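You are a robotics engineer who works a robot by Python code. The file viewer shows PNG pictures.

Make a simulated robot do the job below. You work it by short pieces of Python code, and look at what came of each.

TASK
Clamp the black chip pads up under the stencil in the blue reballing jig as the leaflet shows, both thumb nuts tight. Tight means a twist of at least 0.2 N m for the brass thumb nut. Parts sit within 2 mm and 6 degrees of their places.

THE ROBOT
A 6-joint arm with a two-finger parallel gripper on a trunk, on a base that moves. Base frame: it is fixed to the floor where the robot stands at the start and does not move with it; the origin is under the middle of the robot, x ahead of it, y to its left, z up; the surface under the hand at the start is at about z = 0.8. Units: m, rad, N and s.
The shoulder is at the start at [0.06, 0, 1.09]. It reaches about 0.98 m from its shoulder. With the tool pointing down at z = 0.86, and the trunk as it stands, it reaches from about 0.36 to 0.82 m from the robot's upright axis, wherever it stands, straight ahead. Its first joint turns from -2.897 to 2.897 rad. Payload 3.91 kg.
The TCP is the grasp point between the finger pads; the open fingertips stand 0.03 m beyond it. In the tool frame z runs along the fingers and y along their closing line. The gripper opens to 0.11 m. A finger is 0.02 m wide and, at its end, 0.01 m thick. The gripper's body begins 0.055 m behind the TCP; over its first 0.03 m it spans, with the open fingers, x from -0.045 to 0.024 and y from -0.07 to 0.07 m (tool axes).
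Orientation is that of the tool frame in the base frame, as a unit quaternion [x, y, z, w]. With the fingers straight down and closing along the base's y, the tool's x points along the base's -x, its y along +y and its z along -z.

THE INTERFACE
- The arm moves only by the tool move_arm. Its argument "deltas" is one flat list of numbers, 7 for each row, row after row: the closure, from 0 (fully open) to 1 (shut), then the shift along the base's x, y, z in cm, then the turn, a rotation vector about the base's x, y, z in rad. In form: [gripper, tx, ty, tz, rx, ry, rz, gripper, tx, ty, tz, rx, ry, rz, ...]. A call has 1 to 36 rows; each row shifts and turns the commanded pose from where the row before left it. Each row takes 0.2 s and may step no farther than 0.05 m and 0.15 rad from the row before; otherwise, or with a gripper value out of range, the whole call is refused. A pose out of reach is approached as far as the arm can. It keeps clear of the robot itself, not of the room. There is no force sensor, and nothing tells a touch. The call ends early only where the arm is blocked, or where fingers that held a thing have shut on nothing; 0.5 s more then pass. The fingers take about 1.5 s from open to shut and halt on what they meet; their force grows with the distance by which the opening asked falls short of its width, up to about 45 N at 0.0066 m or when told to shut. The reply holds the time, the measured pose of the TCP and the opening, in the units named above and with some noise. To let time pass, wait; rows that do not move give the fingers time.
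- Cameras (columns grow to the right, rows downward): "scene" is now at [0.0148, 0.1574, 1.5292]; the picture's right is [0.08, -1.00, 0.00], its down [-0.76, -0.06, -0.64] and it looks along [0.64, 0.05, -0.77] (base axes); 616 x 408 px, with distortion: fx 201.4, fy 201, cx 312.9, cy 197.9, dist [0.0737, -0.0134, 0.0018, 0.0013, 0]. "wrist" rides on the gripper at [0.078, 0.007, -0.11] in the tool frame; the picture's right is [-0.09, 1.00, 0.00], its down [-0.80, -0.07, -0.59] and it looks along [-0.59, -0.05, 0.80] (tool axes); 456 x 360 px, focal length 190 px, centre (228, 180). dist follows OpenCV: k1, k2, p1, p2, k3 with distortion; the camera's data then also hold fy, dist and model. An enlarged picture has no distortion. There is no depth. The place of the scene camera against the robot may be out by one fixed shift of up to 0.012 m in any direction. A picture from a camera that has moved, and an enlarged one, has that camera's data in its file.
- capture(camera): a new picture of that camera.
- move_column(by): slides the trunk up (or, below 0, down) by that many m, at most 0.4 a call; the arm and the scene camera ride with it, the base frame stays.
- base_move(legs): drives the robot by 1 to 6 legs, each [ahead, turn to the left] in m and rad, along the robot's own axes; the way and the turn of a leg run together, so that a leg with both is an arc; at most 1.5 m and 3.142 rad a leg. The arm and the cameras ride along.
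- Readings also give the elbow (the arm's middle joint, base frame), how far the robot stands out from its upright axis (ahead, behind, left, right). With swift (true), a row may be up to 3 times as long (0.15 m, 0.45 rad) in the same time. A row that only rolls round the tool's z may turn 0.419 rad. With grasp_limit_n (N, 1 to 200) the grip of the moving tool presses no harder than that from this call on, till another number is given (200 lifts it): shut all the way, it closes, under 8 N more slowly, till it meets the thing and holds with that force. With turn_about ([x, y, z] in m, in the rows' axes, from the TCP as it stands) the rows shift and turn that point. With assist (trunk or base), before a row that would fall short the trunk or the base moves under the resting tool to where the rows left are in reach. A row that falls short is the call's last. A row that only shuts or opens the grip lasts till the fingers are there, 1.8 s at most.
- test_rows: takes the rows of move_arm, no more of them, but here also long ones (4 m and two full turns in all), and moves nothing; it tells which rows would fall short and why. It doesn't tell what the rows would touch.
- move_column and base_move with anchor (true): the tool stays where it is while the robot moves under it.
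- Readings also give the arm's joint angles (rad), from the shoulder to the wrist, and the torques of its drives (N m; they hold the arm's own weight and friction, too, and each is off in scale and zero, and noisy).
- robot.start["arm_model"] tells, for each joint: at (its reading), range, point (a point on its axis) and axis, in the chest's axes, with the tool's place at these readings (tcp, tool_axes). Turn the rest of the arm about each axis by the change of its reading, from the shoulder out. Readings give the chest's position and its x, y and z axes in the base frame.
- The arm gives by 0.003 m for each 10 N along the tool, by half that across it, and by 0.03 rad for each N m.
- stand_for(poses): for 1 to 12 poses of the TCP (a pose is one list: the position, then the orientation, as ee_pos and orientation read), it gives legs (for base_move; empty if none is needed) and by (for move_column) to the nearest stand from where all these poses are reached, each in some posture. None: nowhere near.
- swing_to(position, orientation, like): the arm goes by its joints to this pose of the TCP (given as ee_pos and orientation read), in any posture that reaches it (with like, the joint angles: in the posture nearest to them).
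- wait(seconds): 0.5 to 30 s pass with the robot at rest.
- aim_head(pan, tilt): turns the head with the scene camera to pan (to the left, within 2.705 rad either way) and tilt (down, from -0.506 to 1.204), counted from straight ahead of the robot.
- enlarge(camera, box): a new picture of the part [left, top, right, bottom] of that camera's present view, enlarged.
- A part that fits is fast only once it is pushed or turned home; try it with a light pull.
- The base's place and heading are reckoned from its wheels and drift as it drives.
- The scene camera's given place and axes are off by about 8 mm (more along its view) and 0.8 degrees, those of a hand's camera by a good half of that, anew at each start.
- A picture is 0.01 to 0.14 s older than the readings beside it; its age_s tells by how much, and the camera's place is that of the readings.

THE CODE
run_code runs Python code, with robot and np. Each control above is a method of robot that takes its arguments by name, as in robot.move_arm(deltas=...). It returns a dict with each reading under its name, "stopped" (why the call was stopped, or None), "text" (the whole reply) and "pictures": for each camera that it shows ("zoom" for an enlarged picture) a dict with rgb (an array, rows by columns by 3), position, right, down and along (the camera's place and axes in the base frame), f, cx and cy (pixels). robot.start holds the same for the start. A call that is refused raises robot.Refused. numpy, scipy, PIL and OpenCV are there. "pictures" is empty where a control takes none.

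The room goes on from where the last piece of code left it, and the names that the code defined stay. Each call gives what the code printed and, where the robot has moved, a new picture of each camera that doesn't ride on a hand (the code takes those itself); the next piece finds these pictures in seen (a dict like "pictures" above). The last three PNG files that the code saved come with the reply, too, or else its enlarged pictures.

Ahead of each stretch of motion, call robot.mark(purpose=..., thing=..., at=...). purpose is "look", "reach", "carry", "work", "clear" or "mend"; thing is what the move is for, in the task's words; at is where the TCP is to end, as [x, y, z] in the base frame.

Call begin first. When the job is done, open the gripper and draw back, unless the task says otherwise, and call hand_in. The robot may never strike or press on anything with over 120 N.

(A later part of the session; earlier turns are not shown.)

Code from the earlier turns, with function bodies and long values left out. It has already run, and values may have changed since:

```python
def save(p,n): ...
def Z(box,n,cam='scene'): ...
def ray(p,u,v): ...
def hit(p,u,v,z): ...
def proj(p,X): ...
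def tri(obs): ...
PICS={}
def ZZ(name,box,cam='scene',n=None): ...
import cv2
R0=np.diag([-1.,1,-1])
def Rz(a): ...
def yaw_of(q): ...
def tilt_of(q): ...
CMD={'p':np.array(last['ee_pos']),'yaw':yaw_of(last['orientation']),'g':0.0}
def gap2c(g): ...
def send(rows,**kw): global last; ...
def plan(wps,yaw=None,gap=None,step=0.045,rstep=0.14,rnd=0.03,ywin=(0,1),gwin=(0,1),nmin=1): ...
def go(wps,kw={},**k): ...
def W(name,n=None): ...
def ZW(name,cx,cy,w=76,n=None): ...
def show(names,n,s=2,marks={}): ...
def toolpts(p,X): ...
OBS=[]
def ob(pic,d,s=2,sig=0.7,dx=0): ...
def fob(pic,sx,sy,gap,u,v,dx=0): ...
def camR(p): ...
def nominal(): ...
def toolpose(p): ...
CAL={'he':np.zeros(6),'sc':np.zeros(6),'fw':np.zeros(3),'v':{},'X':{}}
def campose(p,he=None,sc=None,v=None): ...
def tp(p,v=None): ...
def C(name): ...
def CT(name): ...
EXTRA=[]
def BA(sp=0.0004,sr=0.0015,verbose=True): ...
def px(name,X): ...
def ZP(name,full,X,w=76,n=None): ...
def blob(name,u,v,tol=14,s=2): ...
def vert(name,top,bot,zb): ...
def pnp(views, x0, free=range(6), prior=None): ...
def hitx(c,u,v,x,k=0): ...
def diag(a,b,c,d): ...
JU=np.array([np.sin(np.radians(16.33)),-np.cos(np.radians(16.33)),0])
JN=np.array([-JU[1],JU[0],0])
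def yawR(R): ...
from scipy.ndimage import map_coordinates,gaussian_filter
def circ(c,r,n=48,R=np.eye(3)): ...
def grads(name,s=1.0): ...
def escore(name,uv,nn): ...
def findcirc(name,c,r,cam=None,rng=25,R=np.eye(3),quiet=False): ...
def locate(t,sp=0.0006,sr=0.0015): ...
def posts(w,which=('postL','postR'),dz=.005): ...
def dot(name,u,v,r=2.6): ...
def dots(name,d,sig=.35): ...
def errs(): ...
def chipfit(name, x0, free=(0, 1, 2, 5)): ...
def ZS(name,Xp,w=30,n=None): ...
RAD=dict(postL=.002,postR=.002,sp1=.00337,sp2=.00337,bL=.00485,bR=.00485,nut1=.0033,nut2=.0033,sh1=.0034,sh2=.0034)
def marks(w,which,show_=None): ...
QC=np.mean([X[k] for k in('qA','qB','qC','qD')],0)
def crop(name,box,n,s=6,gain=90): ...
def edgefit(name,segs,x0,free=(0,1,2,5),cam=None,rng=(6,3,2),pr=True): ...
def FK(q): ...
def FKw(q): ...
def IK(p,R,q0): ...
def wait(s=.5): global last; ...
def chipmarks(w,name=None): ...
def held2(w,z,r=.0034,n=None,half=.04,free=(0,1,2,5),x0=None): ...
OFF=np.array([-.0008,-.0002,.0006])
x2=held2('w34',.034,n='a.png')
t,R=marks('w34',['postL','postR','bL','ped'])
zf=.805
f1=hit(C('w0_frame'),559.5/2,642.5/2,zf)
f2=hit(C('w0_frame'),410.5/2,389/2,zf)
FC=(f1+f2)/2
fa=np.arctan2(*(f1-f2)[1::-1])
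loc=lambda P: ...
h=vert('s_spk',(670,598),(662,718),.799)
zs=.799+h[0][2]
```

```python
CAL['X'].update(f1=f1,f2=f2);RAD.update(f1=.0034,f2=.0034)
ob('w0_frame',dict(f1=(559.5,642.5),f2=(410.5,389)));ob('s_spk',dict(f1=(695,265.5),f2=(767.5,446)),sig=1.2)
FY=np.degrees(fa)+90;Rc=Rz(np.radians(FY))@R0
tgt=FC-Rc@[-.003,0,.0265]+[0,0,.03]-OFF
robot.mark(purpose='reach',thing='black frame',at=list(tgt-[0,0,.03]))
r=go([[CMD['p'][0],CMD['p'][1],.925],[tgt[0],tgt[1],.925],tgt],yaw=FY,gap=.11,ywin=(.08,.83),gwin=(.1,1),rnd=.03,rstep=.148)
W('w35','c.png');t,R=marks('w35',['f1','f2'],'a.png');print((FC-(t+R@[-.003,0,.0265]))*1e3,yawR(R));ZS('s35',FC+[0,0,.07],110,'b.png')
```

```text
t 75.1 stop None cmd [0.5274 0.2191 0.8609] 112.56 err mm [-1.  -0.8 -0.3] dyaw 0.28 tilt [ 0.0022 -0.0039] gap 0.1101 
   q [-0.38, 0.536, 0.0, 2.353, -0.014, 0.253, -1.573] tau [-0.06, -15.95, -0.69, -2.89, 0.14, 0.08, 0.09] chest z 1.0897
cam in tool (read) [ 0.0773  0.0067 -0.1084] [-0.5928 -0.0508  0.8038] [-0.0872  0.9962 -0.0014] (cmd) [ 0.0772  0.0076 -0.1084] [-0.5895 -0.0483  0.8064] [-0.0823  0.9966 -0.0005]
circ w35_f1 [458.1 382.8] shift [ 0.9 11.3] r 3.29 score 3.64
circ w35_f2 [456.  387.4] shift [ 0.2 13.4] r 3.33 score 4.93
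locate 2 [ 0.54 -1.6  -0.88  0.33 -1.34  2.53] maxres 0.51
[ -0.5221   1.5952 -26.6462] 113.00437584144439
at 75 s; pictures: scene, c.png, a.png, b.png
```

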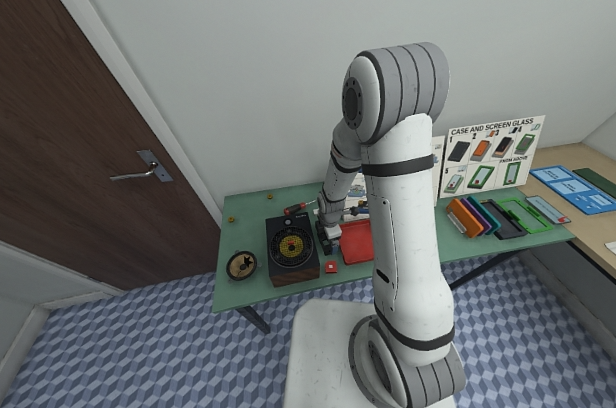

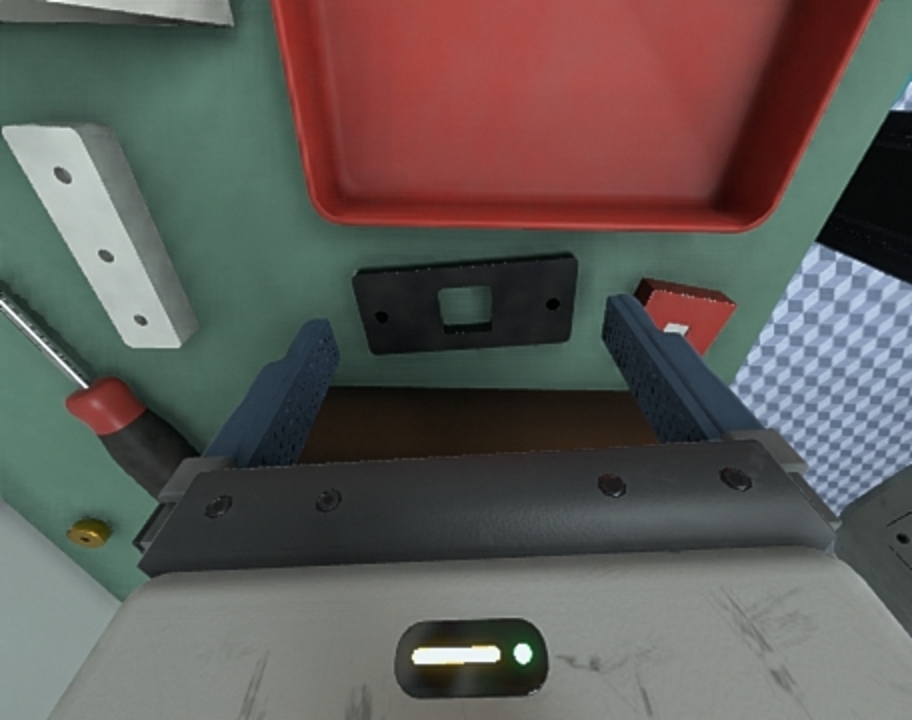

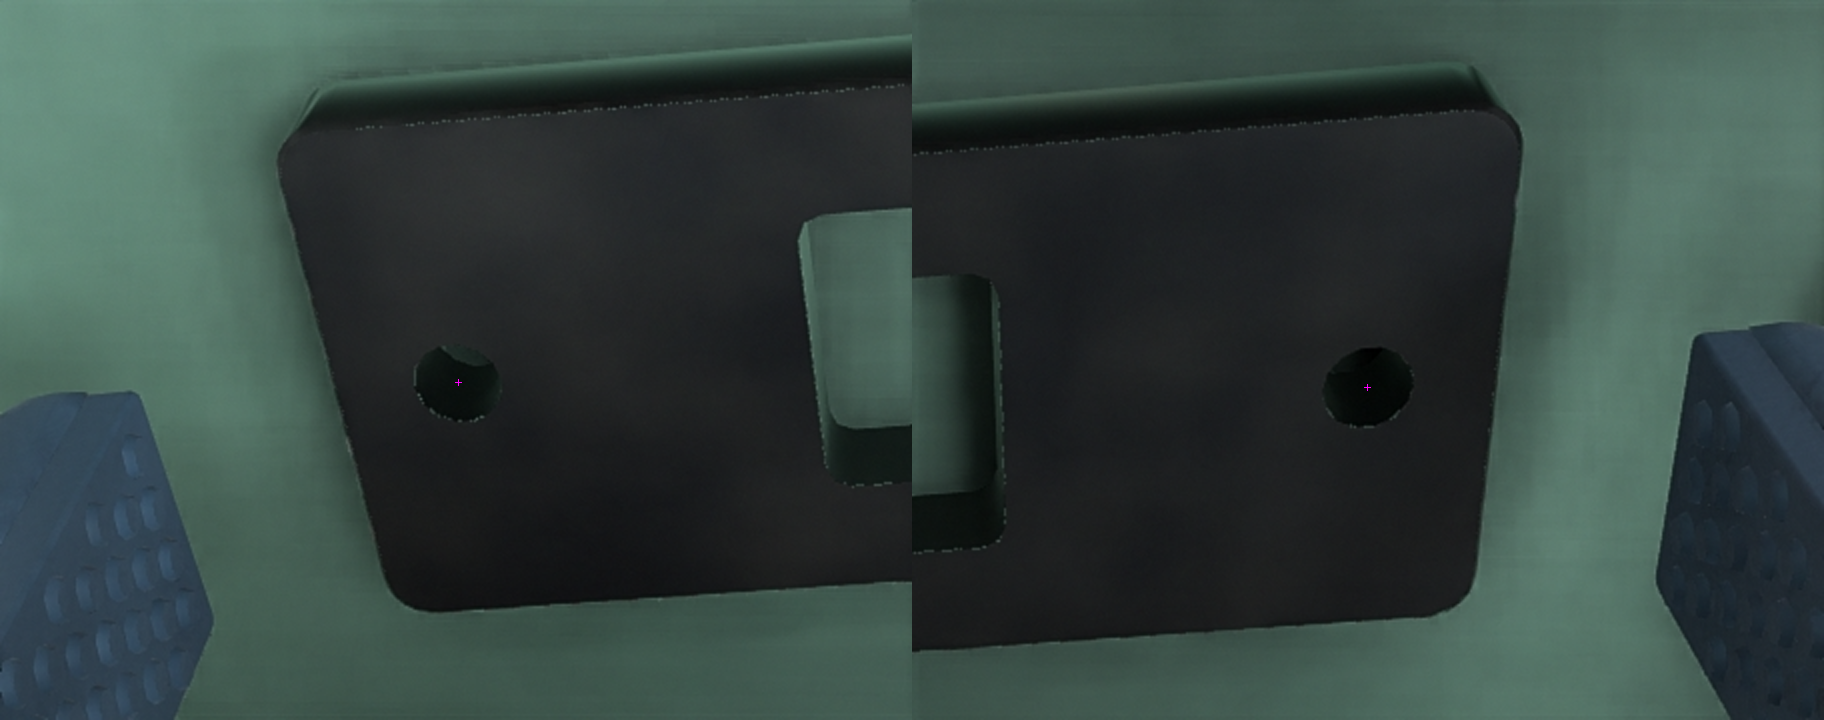

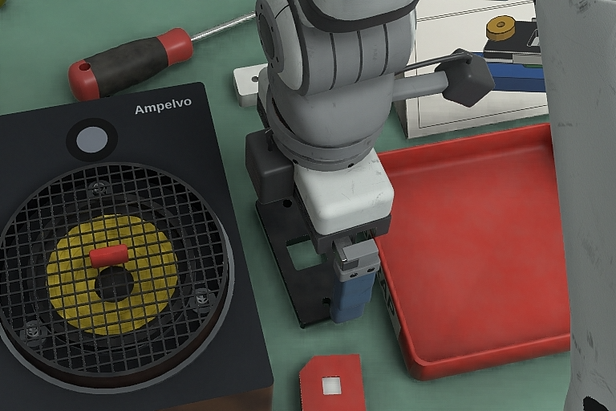

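```python
xf=pnp([(CT('w35_f1'),[[0,-.04,0]],[(458.1,382.8)]),(CT('w35_f2'),[[0,.04,0]],[(456,387.4)])],[-.003,0,.053,0,0,0],(0,1,2,5))
EXTRA.append(lambda X:[(np.linalg.norm(X['f1']-X['f2'])-.08)/.00003,(X['f1'][2]-X['f2'][2])/.0001])
BA(sp=.0008,verbose=False);X=CAL['X'];print(X['f1'],X['f2'],X['ped'])
print(vert('w35_f1',(880,485),(880,427),.799),vert('w35_f1',(600,110),(603,62),.799),vert('w35_f2',(30,550),(30,494),.799))
t,R=tp(PICS['w35']);FC=(X['f1']+X['f2'])/2;d=FC-(t+R@[-.003,0,.0245]);print(d*1e3,yawR(R),np.degrees(np.arctan2(*(X['f1']-X['f2'])[1::-1]))+90)
print('speaker foot in tool',[np.round(R.T@(hit(C('w35'),u/2,v/2,.799)-t)*1e3,1) for u,v in[(335,386),(620,391)]],'red',np.round(R.T@(hit(C('w35'),653/2,291/2,.813)-t)*1e3,1))
```

```text
pnp mm [-4.16 -0.07 52.02] deg [0.  0.  0.5] maxres 0.0
cost 79.4 n 379 he [ 4.05 -3.55  5.72  5.01 -5.99  2.07] sd [0.23 0.16 0.5  1.   0.97 0.76] 
sc [ 5.6  1.5  0.2 -3.3 -1.6  3.4] fw [-0.31  0.67 -0.03]
[0.562  0.2374 0.8074] [0.488  0.207  0.8074] [0.6017 0.0044 0.8161]
(array([-0.0001, -0.    ,  0.0091]), array([0.5278, 0.236 , 0.799 ])) (array([-0.0007,  0.    ,  0.0085]), array([0.5572, 0.2119, 0.799 ])) (array([0.0004, 0.0002, 0.0088]), array([0.5138, 0.2303, 0.799 ]))
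[ -0.3394   0.9613 -27.4502] 112.8683065459998 112.35140020794066
speaker foot in tool [array([-49.7, -77.9,  60.2]), array([-68. ,  82.9,  60.2])] red [ 1.4 81.3 46.4]
at 75 s; pictures: none, as the robot has not moved
```

```python
r=send(np.vstack([plan([CMD['p']+d+[0,0,-.0003]],step=.014,yaw=112.15),[1,0,0,0,0,0,0]]),grasp_limit_n=25)
W('w36','c.png');xf=held2('w36',0,r=.0033,n='a.png',x0=np.array([-.003,0,.0242,0,0,np.pi/2]))
```

```text
t 77.4 stop None cmd [0.527  0.2201 0.8331] 112.15 err mm [-1.8 -1.2 -1. ] dyaw 0.12 tilt [ 0.0005 -0.0028] gap 0.0998 
   q [-0.382, 0.611, 0.0, 2.344, -0.017, 0.185, -1.559] tau [-0.18, -15.7, -0.66, -3.16, 0.06, 0.05, 0.11] chest z 1.0897
cam in tool (read) [ 0.0791  0.0061 -0.1113] [-0.5912 -0.0531  0.8047] [-0.0882  0.9961  0.001 ] (cmd) [ 0.0792  0.008  -0.1105] [-0.5891 -0.0514  0.8064] [-0.0861  0.9963  0.0007]
circ w36_h0 [452.1 355.8] shift [-1.7 -1.9] r 3.4 score 3.96
circ w36_h1 [459.6 357.6] shift [ 1.8 -1.4] r 3.3 score 4.1
pnp mm [-3.32  0.   25.09] deg [ 0.    0.   89.92] maxres 0.0
at 77 s; pictures: scene, c.png, a.png
```

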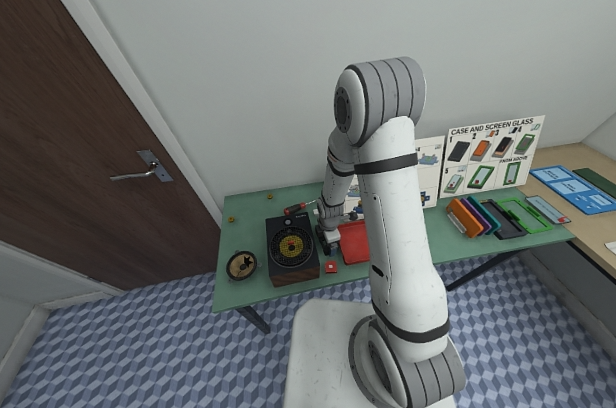

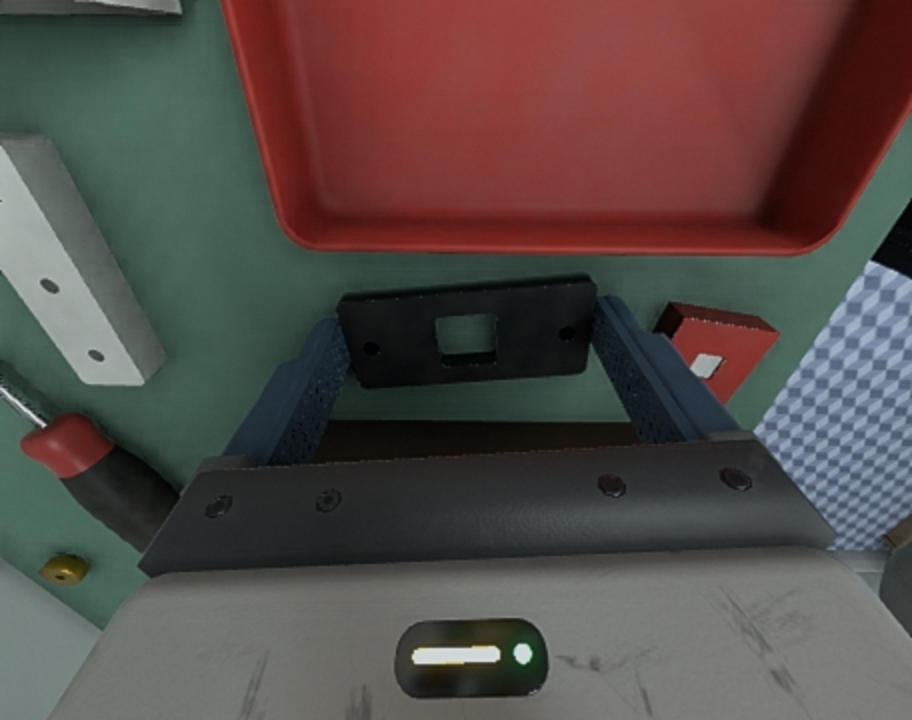

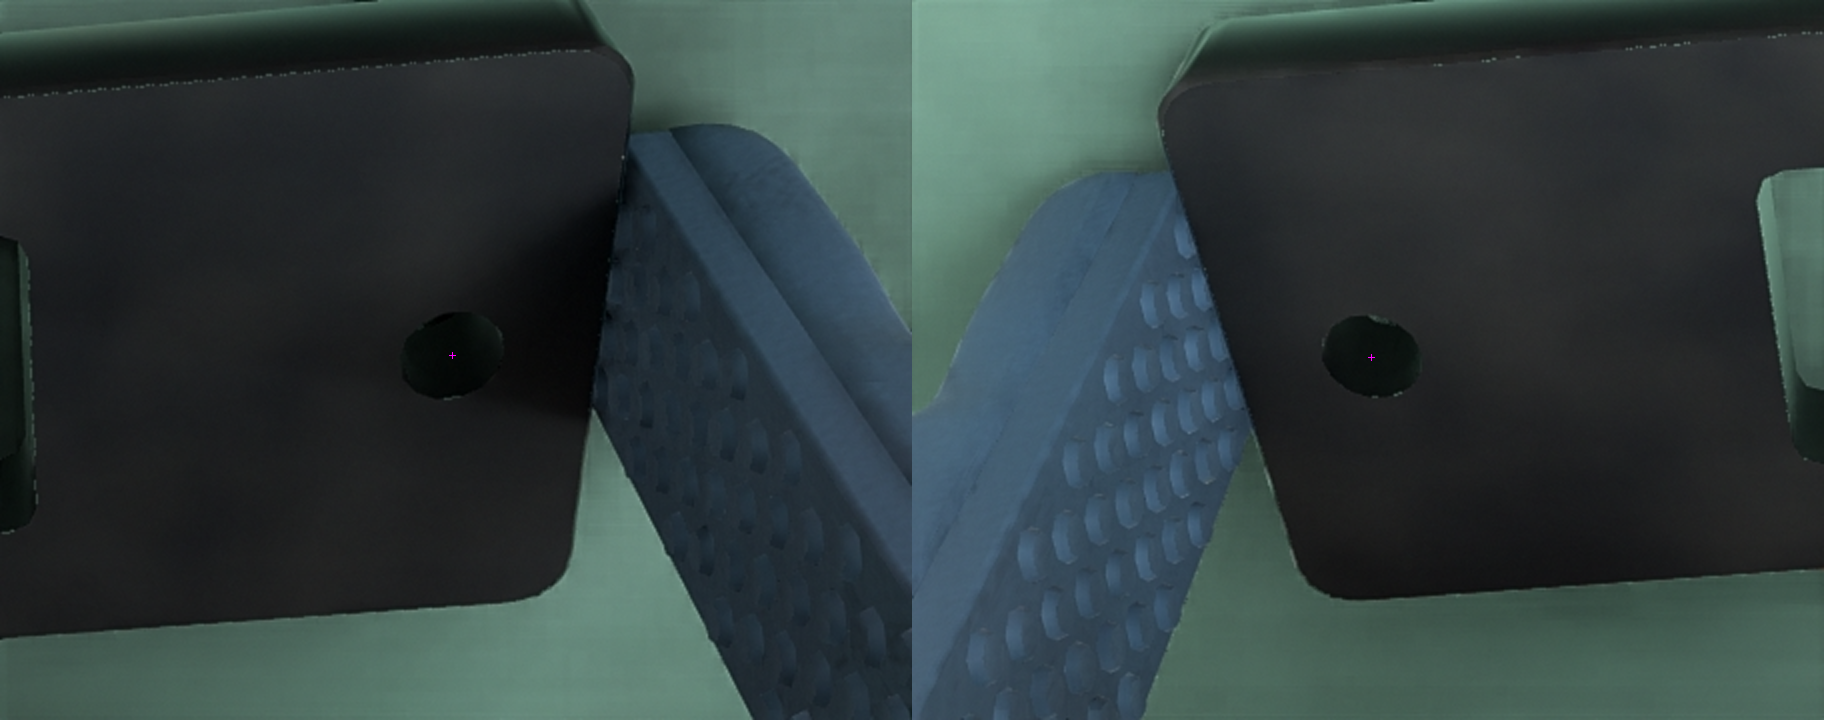

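```python
def ortho(name,c,half,res=.0001):
    g=np.arange(-half,half+res/2,res);a,b=np.meshgrid(g,g);Pw=np.array(c)+a[...,None]*JU+b[...,None]*JN;U=proj(C(name),Pw.reshape(-1,3))
    return map_coordinates(PICS[name]['rgb'].astype(np.float32).mean(2),[U[:,1]-.5,U[:,0]-.5],order=1,mode='nearest').reshape(a.shape)
def match(ref,cur,c,half=.0028,rng=.003):
    T=ortho(ref,c,half);I=ortho(cur,c,half+rng);s=cv2.matchTemplate(I,T,cv2.TM_CCOEFF_NORMED);i,j=np.unravel_index(s.argmax(),s.shape)
    i=min(max(i,1),s.shape[0]-2);j=min(max(j,1),s.shape[1]-2)
    sub=lambda a,b,c_:(a-c_)/(2*(a-2*b+c_));di=i+sub(*s[i-1:i+2,j]);dj=j+sub(*s[i,j-1:j+2]);n=(s.shape[0]-1)/2
    return tuple(proj(C(cur),np.array(c)+(dj-n)*1e-4*JU+(di-n)*1e-4*JN)[0]*2),float(s.max())
ZJ=X['pkFL'][2];TX={f'tx{i}':hit(C('w8_green'),u/2,v/2,ZJ) for i,(u,v) in enumerate([(85,124),(290,108),(500,90),(735,68)])}
for k,c in TX.items():
    for n in('w6_green','w7_green','w8_green','w5_jig'):
        U=proj(C(n),c)[0]
        if 15<U[0]<441 and 15<U[1]<345:
            uv,s=match('w8_green',n,c,rng=.001);print(k,n,round(s,2),np.round(np.array(uv)/2-U,2))
            if s>.85: ob(n,{k:uv},sig=.3)
    CAL['X'][k]=c
def textmarks(w):
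    for k in TX:
        n=f'{w}_{k}';ZP(n,w,CAL['X'][k]);uv,s=match('w8_green',n,hit(C('w8_green'),*[o[2:4] for o in OBS if o[:2]==('w8_green',k)][0],CAL['X'][k][2]));print(k,round(s,2),end=' ')
        if s>.85: ob(n,{k:uv},sig=.3)
    locate(PICS[w]['t'],sp=.001);return tp(PICS[w])
EXTRA.append(lambda X:[(X['pkFL'][2]-X[k][2])/.0001 for k in TX])
BA(sp=.0008,verbose=False);X=CAL['X'];JM=(X['postL']+X['postR'])/2
Rc=Rz(np.radians(16.35))@R0;OFF=np.array([-.0009,-.0002,.0006]);tgt=JM+[0,0,.003]-Rc@(xf[:3]+[0,0,.009])-OFF
robot.mark(purpose='carry',thing='black frame',at=list(tgt-[0,0,.022]))
r=go([[CMD['p'][0],CMD['p'][1],.93],[tgt[0],tgt[1],.925],tgt],yaw=16.2,ywin=(.25,.9),rnd=.03,step=.03)
W('w37','c.png');xf=held2('w37',0,r=.0033,n='a.png',x0=xf);t,R=textmarks('w37');d=JM-(t+R@(xf[:3]+[0,0,.009]));print(d*1e3,R[:,2],yawR(R));ZS('s37',QC,50,'b.png')
```

```text
tx0 w6_green 1.0 [ 0.08 -0.07]
tx0 w7_green 1.0 [-0.03 -0.14]
tx0 w8_green 1.0 [ 0.   -0.01]
tx1 w6_green 0.99 [ 0.15 -0.11]
tx1 w7_green 1.0 [ 0.05 -0.19]
tx1 w8_green 1.0 [-0.  0.]
tx1 w5_jig 0.98 [-0.11  0.24]
tx2 w6_green 0.99 [ 0.29 -0.22]
tx2 w7_green 0.99 [ 0.17 -0.26]
tx2 w8_green 1.0 [-0.  0.]
tx2 w5_jig 0.99 [-0.13  0.09]
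tx3 w6_green 0.99 [ 0.45 -0.16]
tx3 w7_green 0.98 [ 0.31 -0.34]
tx3 w8_green 1.0 [-0.01  0.  ]
tx3 w5_jig 0.98 [-0.21 -0.09]
cost 80.0 n 401 he [ 4.04 -3.56  5.72  5.05 -5.94  2.08] sd [0.22 0.16 0.5  0.98 0.96 0.76] 
sc [ 5.6  1.4  0.2 -3.3 -1.6  3.4] fw [-0.31  0.67 -0.03]
t 81.7 stop None cmd [ 0.5457 -0.0954  0.8796] 16.2 err mm [ 0.  -0.5 -0.4] dyaw 0.35 tilt [0.0017 0.0023] gap 0.0998 
   q [0.464, 0.525, 0.0, 2.251, 0.007, 0.363, -0.756] tau [-0.45, -17.02, -0.45, -3.9, -0.04, 0.06, 0.16] chest z 1.0897
cam in tool (read) [ 0.0775  0.0083 -0.1102] [-0.5932 -0.0538  0.8034] [-0.0894  0.996   0.0007] (cmd) [ 0.0779  0.0071 -0.1096] [-0.5953 -0.0488  0.8021] [-0.0832  0.9965 -0.0012]
circ w37_h0 [455.6 359.3] shift [-0.1 -0.1] r 3.38 score 5.27
circ w37_h1 [455.  360.3] shift [-0.5  0.1] r 3.29 score 4.9
pnp mm [-3.25 -0.04 24.98] deg [ 0.    0.   89.91] maxres 0.0
tx0 0.99 tx1 1.0 tx2 1.0 tx3 0.99 locate 4 [-0.19 -0.01 -0.75  0.01 -0.02  0.22] maxres 0.22
[-1.0874 -0.6    -1.6547] [ 0.0038  0.0016 -1.    ] 16.454779976872725
at 82 s; pictures: scene, c.png, a.png, b.png
```

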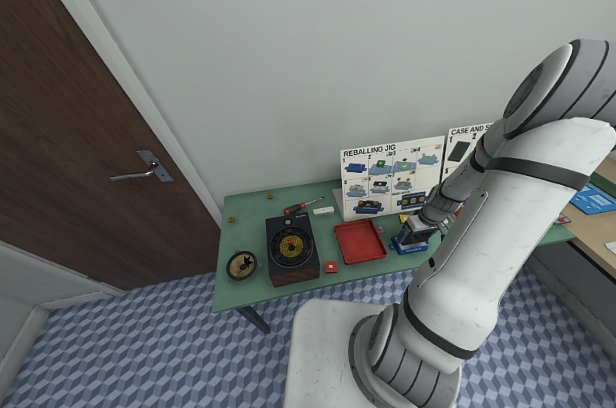

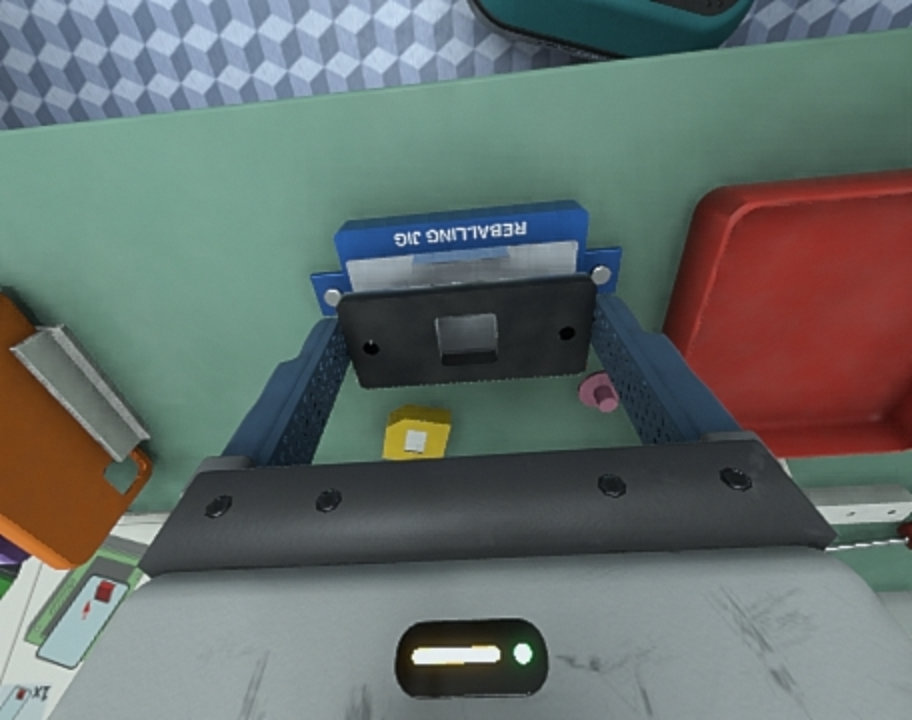

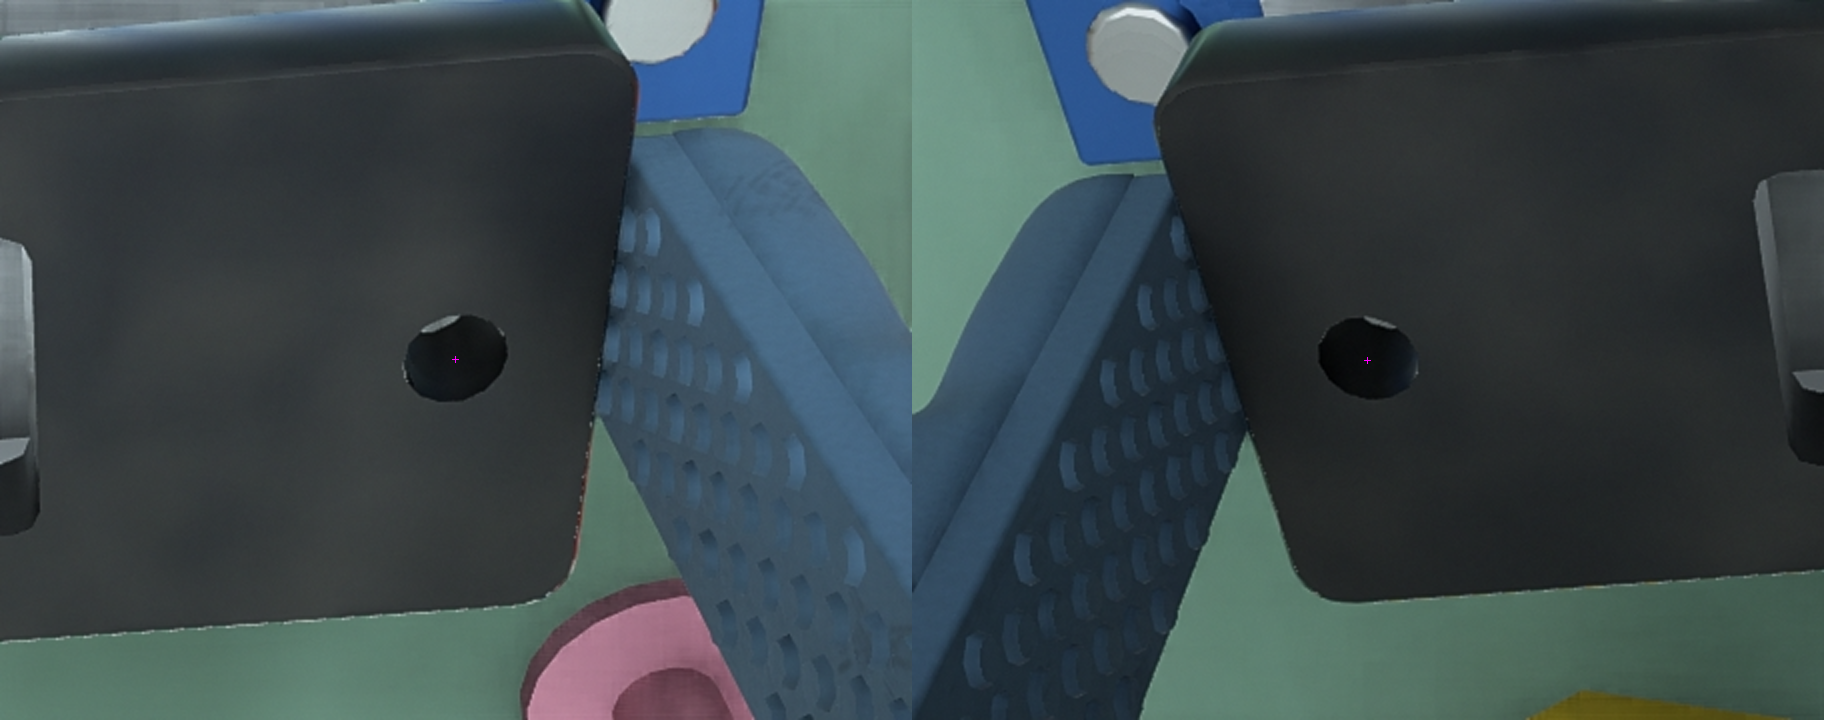

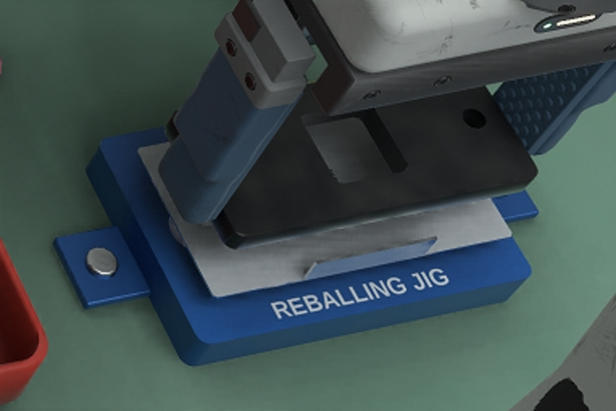

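```python
t,R=marks('w37',['bL','bR']);d=JM-(t+R@(xf[:3]+[0,0,.009]));print(d*1e3,R[:,2],yawR(R))
assert np.abs(d[:2]).max()<.002
r=send([[1,d[0]*100,d[1]*100,0,0,0,0]]+[[1,0,0,z,0,0,0] for z in(-.1,-.15,-.2,-.2)])
W('w38');x2=held2('w38',0,r=.0033,n='a.png',x0=xf);textmarks('w38');t,R=marks('w38',['bL','bR']);d=JM-(t+R@(x2[:3]+[0,0,.009]));print(d*1e3,R[:,2],yawR(R))
if d[2]>.0035:
    dz=(.8240-(JM[2]-d[2]))*100
    r=send([[1,0,0,dz*w,0,0,0] for w in(.17,.27,.27,.19,.1)])
    W('w39','c.png');x2=held2('w39',0,r=.0033,n='a.png',x0=xf);textmarks('w39');t,R=marks('w39',['postL','postR']);print(t+R@xf[:3],R[:,2],yawR(R));ZS('s39',QC,50,'b.png')
```

```text
circ w37_bL [459.1 359.7] shift [ 1.5 -0.1] r 4.55 score 5.46
circ w37_bR [453.1 360. ] shift [-1.2 -0. ] r 4.56 score 4.7
locate 6 [-0.11  0.03 -1.14 -0.14 -1.05  0.16] maxres 3.0
[-1.1999 -0.6344 -1.2605] [ 0.0048  0.0015 -1.    ] 16.45141843683442
t 82.9 stop None cmd [ 0.5445 -0.096   0.8731] 16.2 err mm [ 0.3 -0.5 -0. ] dyaw 0.35 tilt [0.0037 0.0026] gap 0.0998 
   q [0.466, 0.539, 0.0, 2.255, 0.009, 0.347, -0.759] tau [-0.34, -16.7, -0.67, -4.27, 0.04, 0.06, 0.14] chest z 1.0897
cam in tool (read) [ 0.0775  0.0073 -0.1092] [-0.5911 -0.0541  0.8047] [-0.0894  0.996   0.0012] (cmd) [ 0.0779  0.0061 -0.1089] [-0.5949 -0.0493  0.8023] [-0.0833  0.9965 -0.0006]
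circ w38_h0 [455.3 360.4] shift [-0.1 -0. ] r 3.38 score 5.64
circ w38_h1 [457.7 359.2] shift [ 0.7 -0.5] r 3.38 score 5.4
pnp mm [-3.35  0.01 25.21] deg [ 0.    0.   89.95] maxres 0.0
tx0 0.99 tx1 0.98 tx2 1.0 tx3 0.99 locate 4 [-0.53  1.42  0.69  0.04  0.07  0.54] maxres 0.57
circ w38_bL [454.8 361.4] shift [-0.3  0.8] r 4.48 score 5.0
circ w38_bR [454.2 359.6] shift [-1.2 -0.2] r 4.58 score 4.34
locate 6 [-0.44  1.42  0.55  1.02  1.26  2.19] maxres 1.7
[ 0.0714 -0.4371  4.5117] [ 0.0021  0.002  -1.    ] 16.563189636872778
t 84.2 stop None cmd [ 0.5445 -0.096   0.8585] 16.2 err mm [-1.5  0.1 -1. ] dyaw 0.35 tilt [0.0037 0.0026] gap 0.0998 
   q [0.466, 0.576, 0.0, 2.253, 0.009, 0.311, -0.759] tau [-0.29, -16.71, -0.59, -4.02, 0.0, 0.0, 0.16] chest z 1.0897
cam in tool (read) [ 0.076   0.007  -0.1103] [-0.592  -0.0531  0.8042] [-0.0888  0.9961  0.0003] (cmd) [ 0.0779  0.007  -0.109 ] [-0.5957 -0.0483  0.8018] [-0.0827  0.9966 -0.0015]
circ w39_h0 [455.  363.2] shift [-0.3  1.4] r 3.47 score 4.81
circ w39_h1 [458.8 360.1] shift [ 1.3 -0.1] r 3.28 score 4.79
pnp mm [-3.58  0.03 25.32] deg [ 0.    0.   90.06] maxres 0.0
tx0 0.99 tx1 0.99 tx2 0.99 tx3 0.99 locate 4 [-0.48  0.41  0.48 -0.14  0.03  0.53] maxres 0.64
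circ w39_postL [456.6 360.1] shift [0.1 0. ] r 2.03 score 6.41
circ w39_postR [455.3 361.3] shift [-0.3  0.5] r 2.03 score 6.19
locate 6 [-0.44  0.4   0.4   0.32  0.35  0.62] maxres 1.09
[ 0.5476 -0.0944  0.8333] [ 0.0037  0.0023 -1.    ] 16.508771303808185
at 84 s; pictures: scene, c.png, a.png, b.png
```

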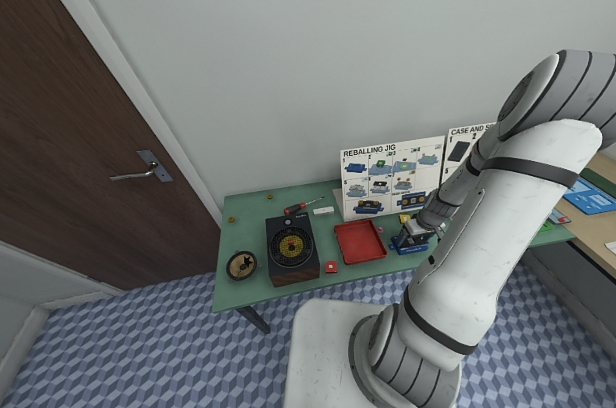

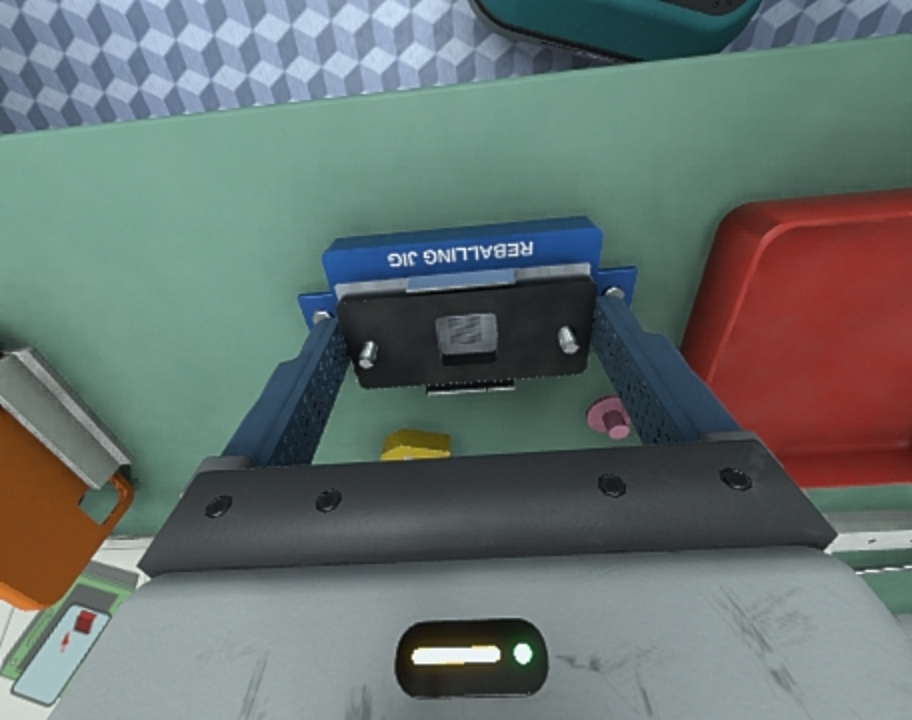

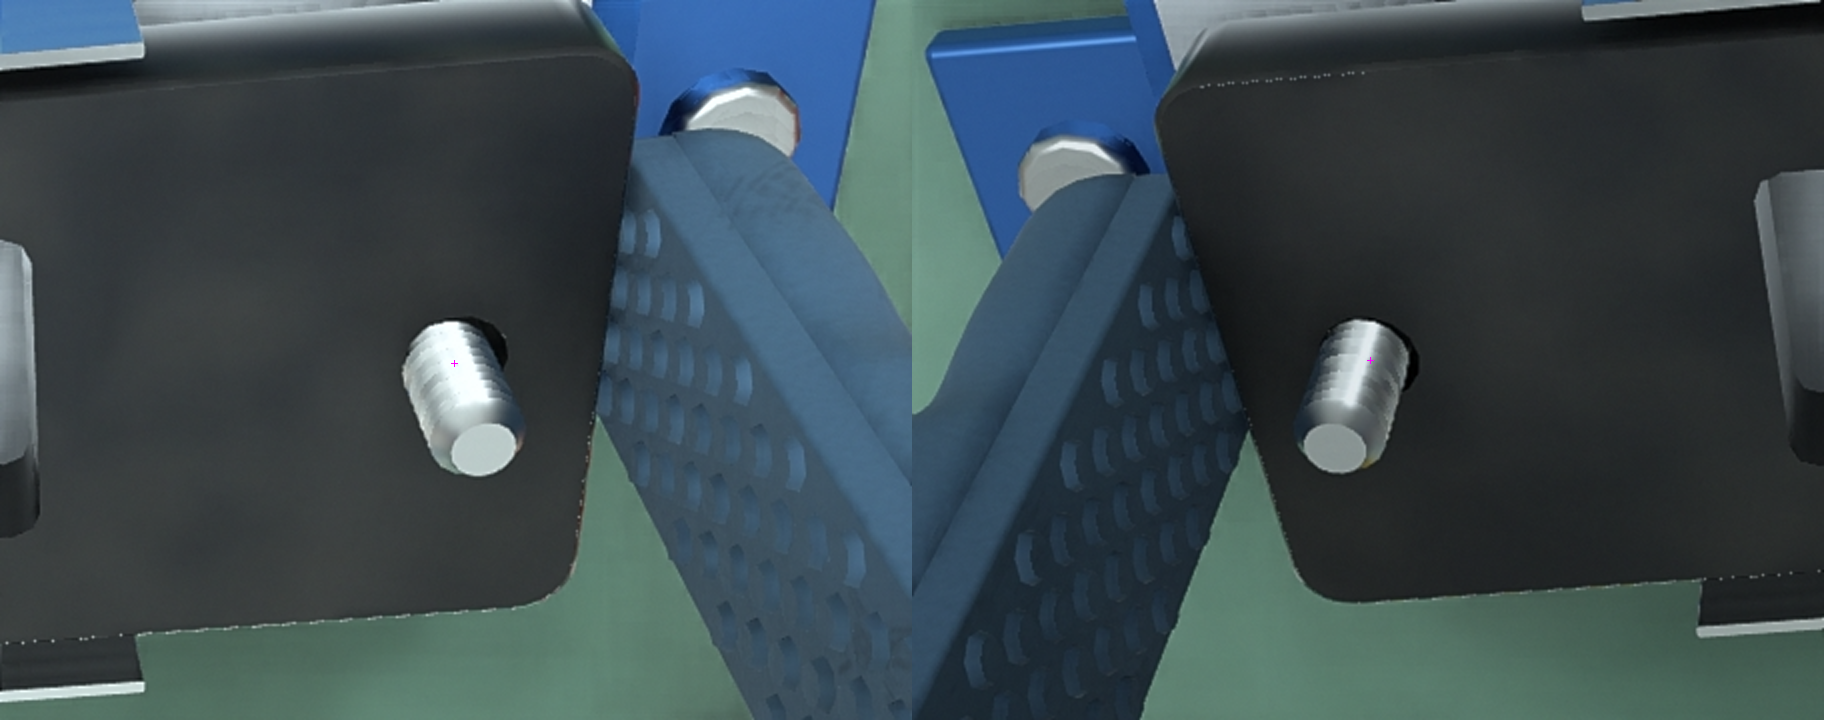

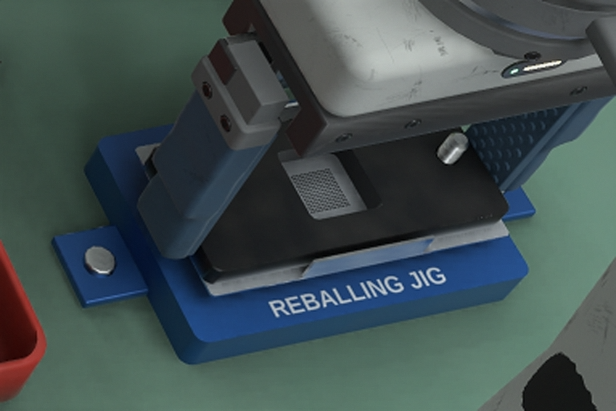

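```python
robot.mark(purpose='clear',thing='black frame',at=list(CMD['p']+[0,0,.05]))
r=send([[0,0,0,0,0,0,0]])
W('w40');x2=held2('w40',0,r=.0034,x0=xf);textmarks('w40');t,R=marks('w40',['postL','postR']);print('frame top',t+R@x2[:3]);ZP('w40_win','w40',JM-[0,0,.01],90,'c.png')
for k,n,V in[('nut2','w30_nut2',[(356,549),(456,542),(556,487),(632,396),(660,291),(635,200),(560,155),(449,166),(342,231),(270,330),(253,434),(283,512)]),('nut1','w3_nut',[(506,92),(610,138),(662,241),(653,370),(588,490),(490,569),(378,591),(284,554),(228,460),(225,342),(280,211),(383,121)])]:
    g=np.array([hit(C(n),u/2,v/2,X[k][2])-X[k] for u,v in V]);print(k,X[k],np.round(np.linalg.norm(g,axis=1)*1e3,1),np.round(np.degrees(np.arctan2(g[:,1],g[:,0]))%30,1))
print(vert('w30_nut2',(449,165),(391,131),.799),vert('w30_nut2',(252,434),(198,391),.799))
p=ZZ('s_wall',[130,180,310,300]);show(['s_wall'],'a.png')
```

```text
t 84.7 stop None cmd [ 0.5445 -0.096   0.8585] 16.2 err mm [-1.3  0.1 -1.2] dyaw 0.35 tilt [0.0037 0.0026] gap 0.1102 
   q [0.466, 0.578, 0.0, 2.253, 0.009, 0.311, -0.757] tau [-0.06, -16.31, -0.54, -3.76, 0.13, 0.17, 0.11] chest z 1.0897
cam in tool (read) [ 0.076   0.007  -0.1103] [-0.5919 -0.0535  0.8042] [-0.0888  0.9961  0.0008] (cmd) [ 0.0777  0.0069 -0.1088] [-0.5957 -0.0487  0.8018] [-0.0827  0.9966 -0.001 ]
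circ w40_h0 [454.7 361.5] shift [-0.5  0.5] r 3.46 score 5.06
circ w40_h1 [454.8 355.2] shift [-0.7 -2.5] r 2.95 score 5.5
pnp mm [-3.13 -0.07 25.07] deg [ 0.    0.   90.26] maxres 0.0
tx0 0.99 tx1 1.0 tx2 0.99 tx3 0.99 locate 4 [-0.45  0.46  0.47 -0.14  0.02  0.4 ] maxres 0.26
circ w40_postL [456.8 360.3] shift [0.2 0.1] r 2.03 score 6.39
circ w40_postR [455.2 361.6] shift [-0.3  0.6] r 2.03 score 6.1
locate 6 [-0.42  0.45  0.38  0.44  0.2   0.49] maxres 1.29
frame top [ 0.5477 -0.0945  0.833 ]
nut2 [0.6007 0.6286 0.812 ] [12.6 12.7 12.7 12.7 12.5 12.7 12.6 12.5 12.6 12.7 12.6 12.8] [5.5 6.2 6.4 6.5 6.8 7.  5.6 6.6 7.2 7.3 7.9 6.7]
nut1 [0.7391 0.4938 0.812 ] [12.6 12.6 12.7 12.7 12.6 12.7 12.6 12.7 12.6 12.5 12.6 12.5] [20.9 20.5 21.  21.3 21.  21.4 20.8 21.1 20.6 21.9 21.  21.3]
(array([ 0.0003, -0.0002,  0.0089]), array([0.5891, 0.6294, 0.799 ])) (array([ 0.0001, -0.0001,  0.0098]), array([0.6036, 0.6174, 0.799 ]))
at 85 s; pictures: scene, c.png, a.png
```

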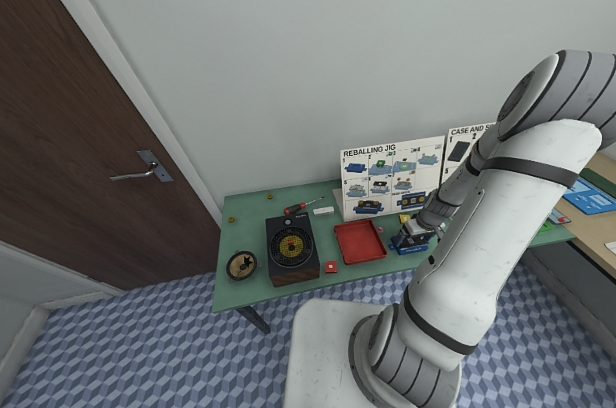

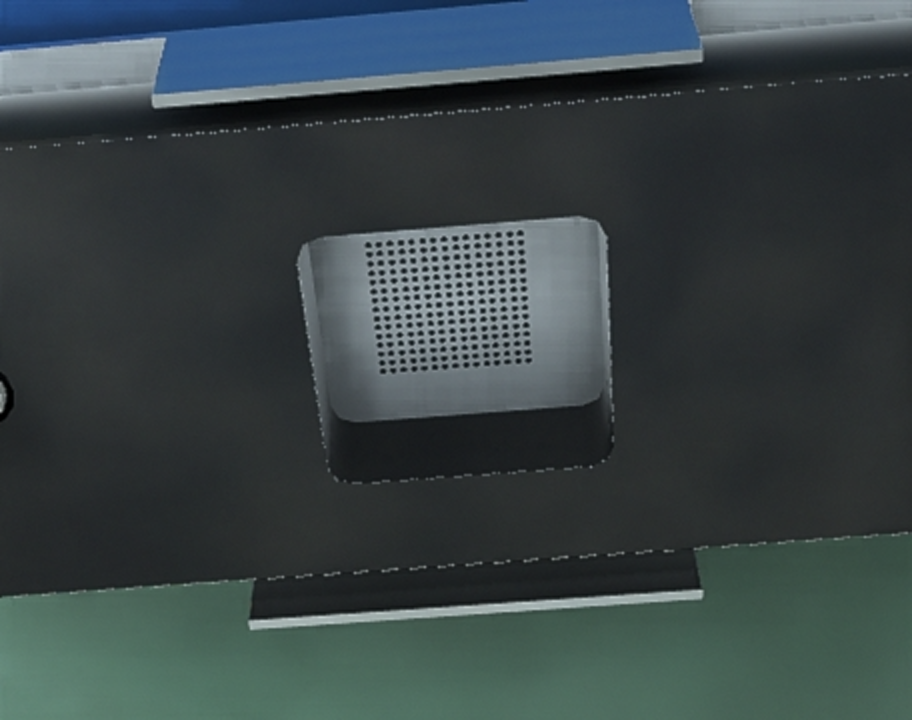

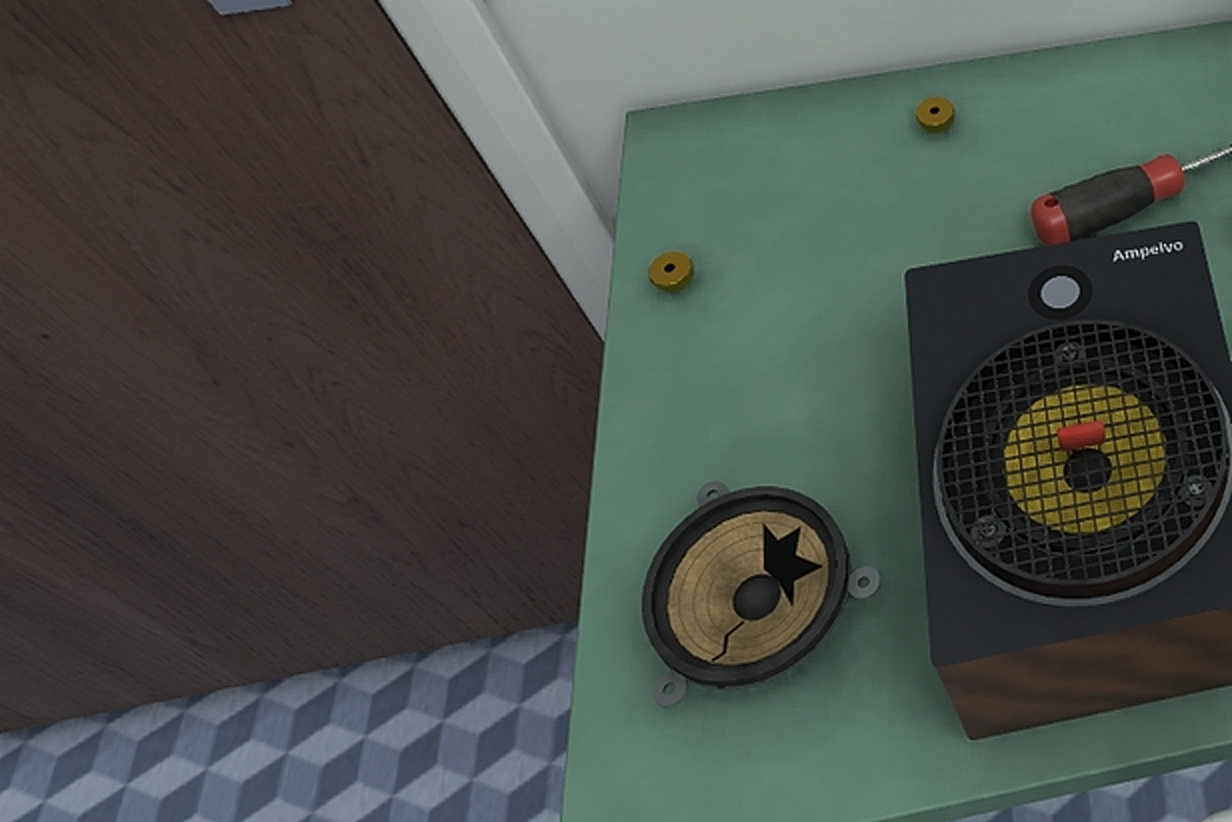

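```python
print('wall n',[(hit(C('s_wall'),u/2,v/2,0)@JN).round(3) for u,v in[(0,735),(578,620)]],'table far',[(hit(C('s_wall'),u/2,v/2,.799)@JN).round(3) for u,v in[(628,112),(1230,21)]],'nut1',X['nut1']@JN,'nut2',X['nut2']@JN)
HZ=.0225
s=X['nut2'].copy();OFFL=np.array([-.001,-.0004,0]);tgt=s+[0,0,HZ+.02]-OFFL
robot.mark(purpose='reach',thing='brass thumb nut',at=list(s+[0,0,HZ]))
r=go([[CMD['p'][0],CMD['p'][1],.95],[.52,.2,1.02],[tgt[0]-.01,tgt[1]-.03,1.02],[tgt[0],tgt[1],.9],tgt],yaw=51.7,gap=.04,ywin=(.15,.75),gwin=(.1,1),rnd=.06)
W('w41','c.png');t,R=marks('w41',['nut2'],'a.png');d=s-(t+R@[0,0,HZ]);print(d*1e3,yawR(R))
```

```text
wall n [np.float64(0.909), np.float64(0.911)] table far [np.float64(0.901), np.float64(0.901)] nut1 0.8480755243868704 nut2 0.7531916129797201
t 89.8 stop None cmd [0.6017 0.629  0.8545] 51.7 err mm [-2.  -0.  -0.4] dyaw 0.15 tilt [-0.0053  0.0018] gap 0.0403 
   q [-0.92, 1.063, 0.0, 1.15, 0.003, 0.929, 0.016] tau [-0.02, -26.39, -0.68, -7.63, 0.07, 0.18, 0.13] chest z 1.0897
cam in tool (read) [ 0.077   0.0069 -0.1097] [-0.5931 -0.0541  0.8033] [-0.0877  0.9962  0.0024] (cmd) [ 0.0781  0.0076 -0.1095] [-0.5917 -0.0482  0.8047] [-0.0851  0.9964 -0.0028]
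circ w41_nut2 [454.9 356.1] shift [-0.4 -2.1] r 3.31 score 6.52
locate 1 [ 0.14  0.24  0.15  0.02 -0.01  0.  ] maxres 0.01
[ -0.2188  -1.0097 -19.601 ] 51.83988405029633
at 90 s; pictures: scene, c.png, a.png
```

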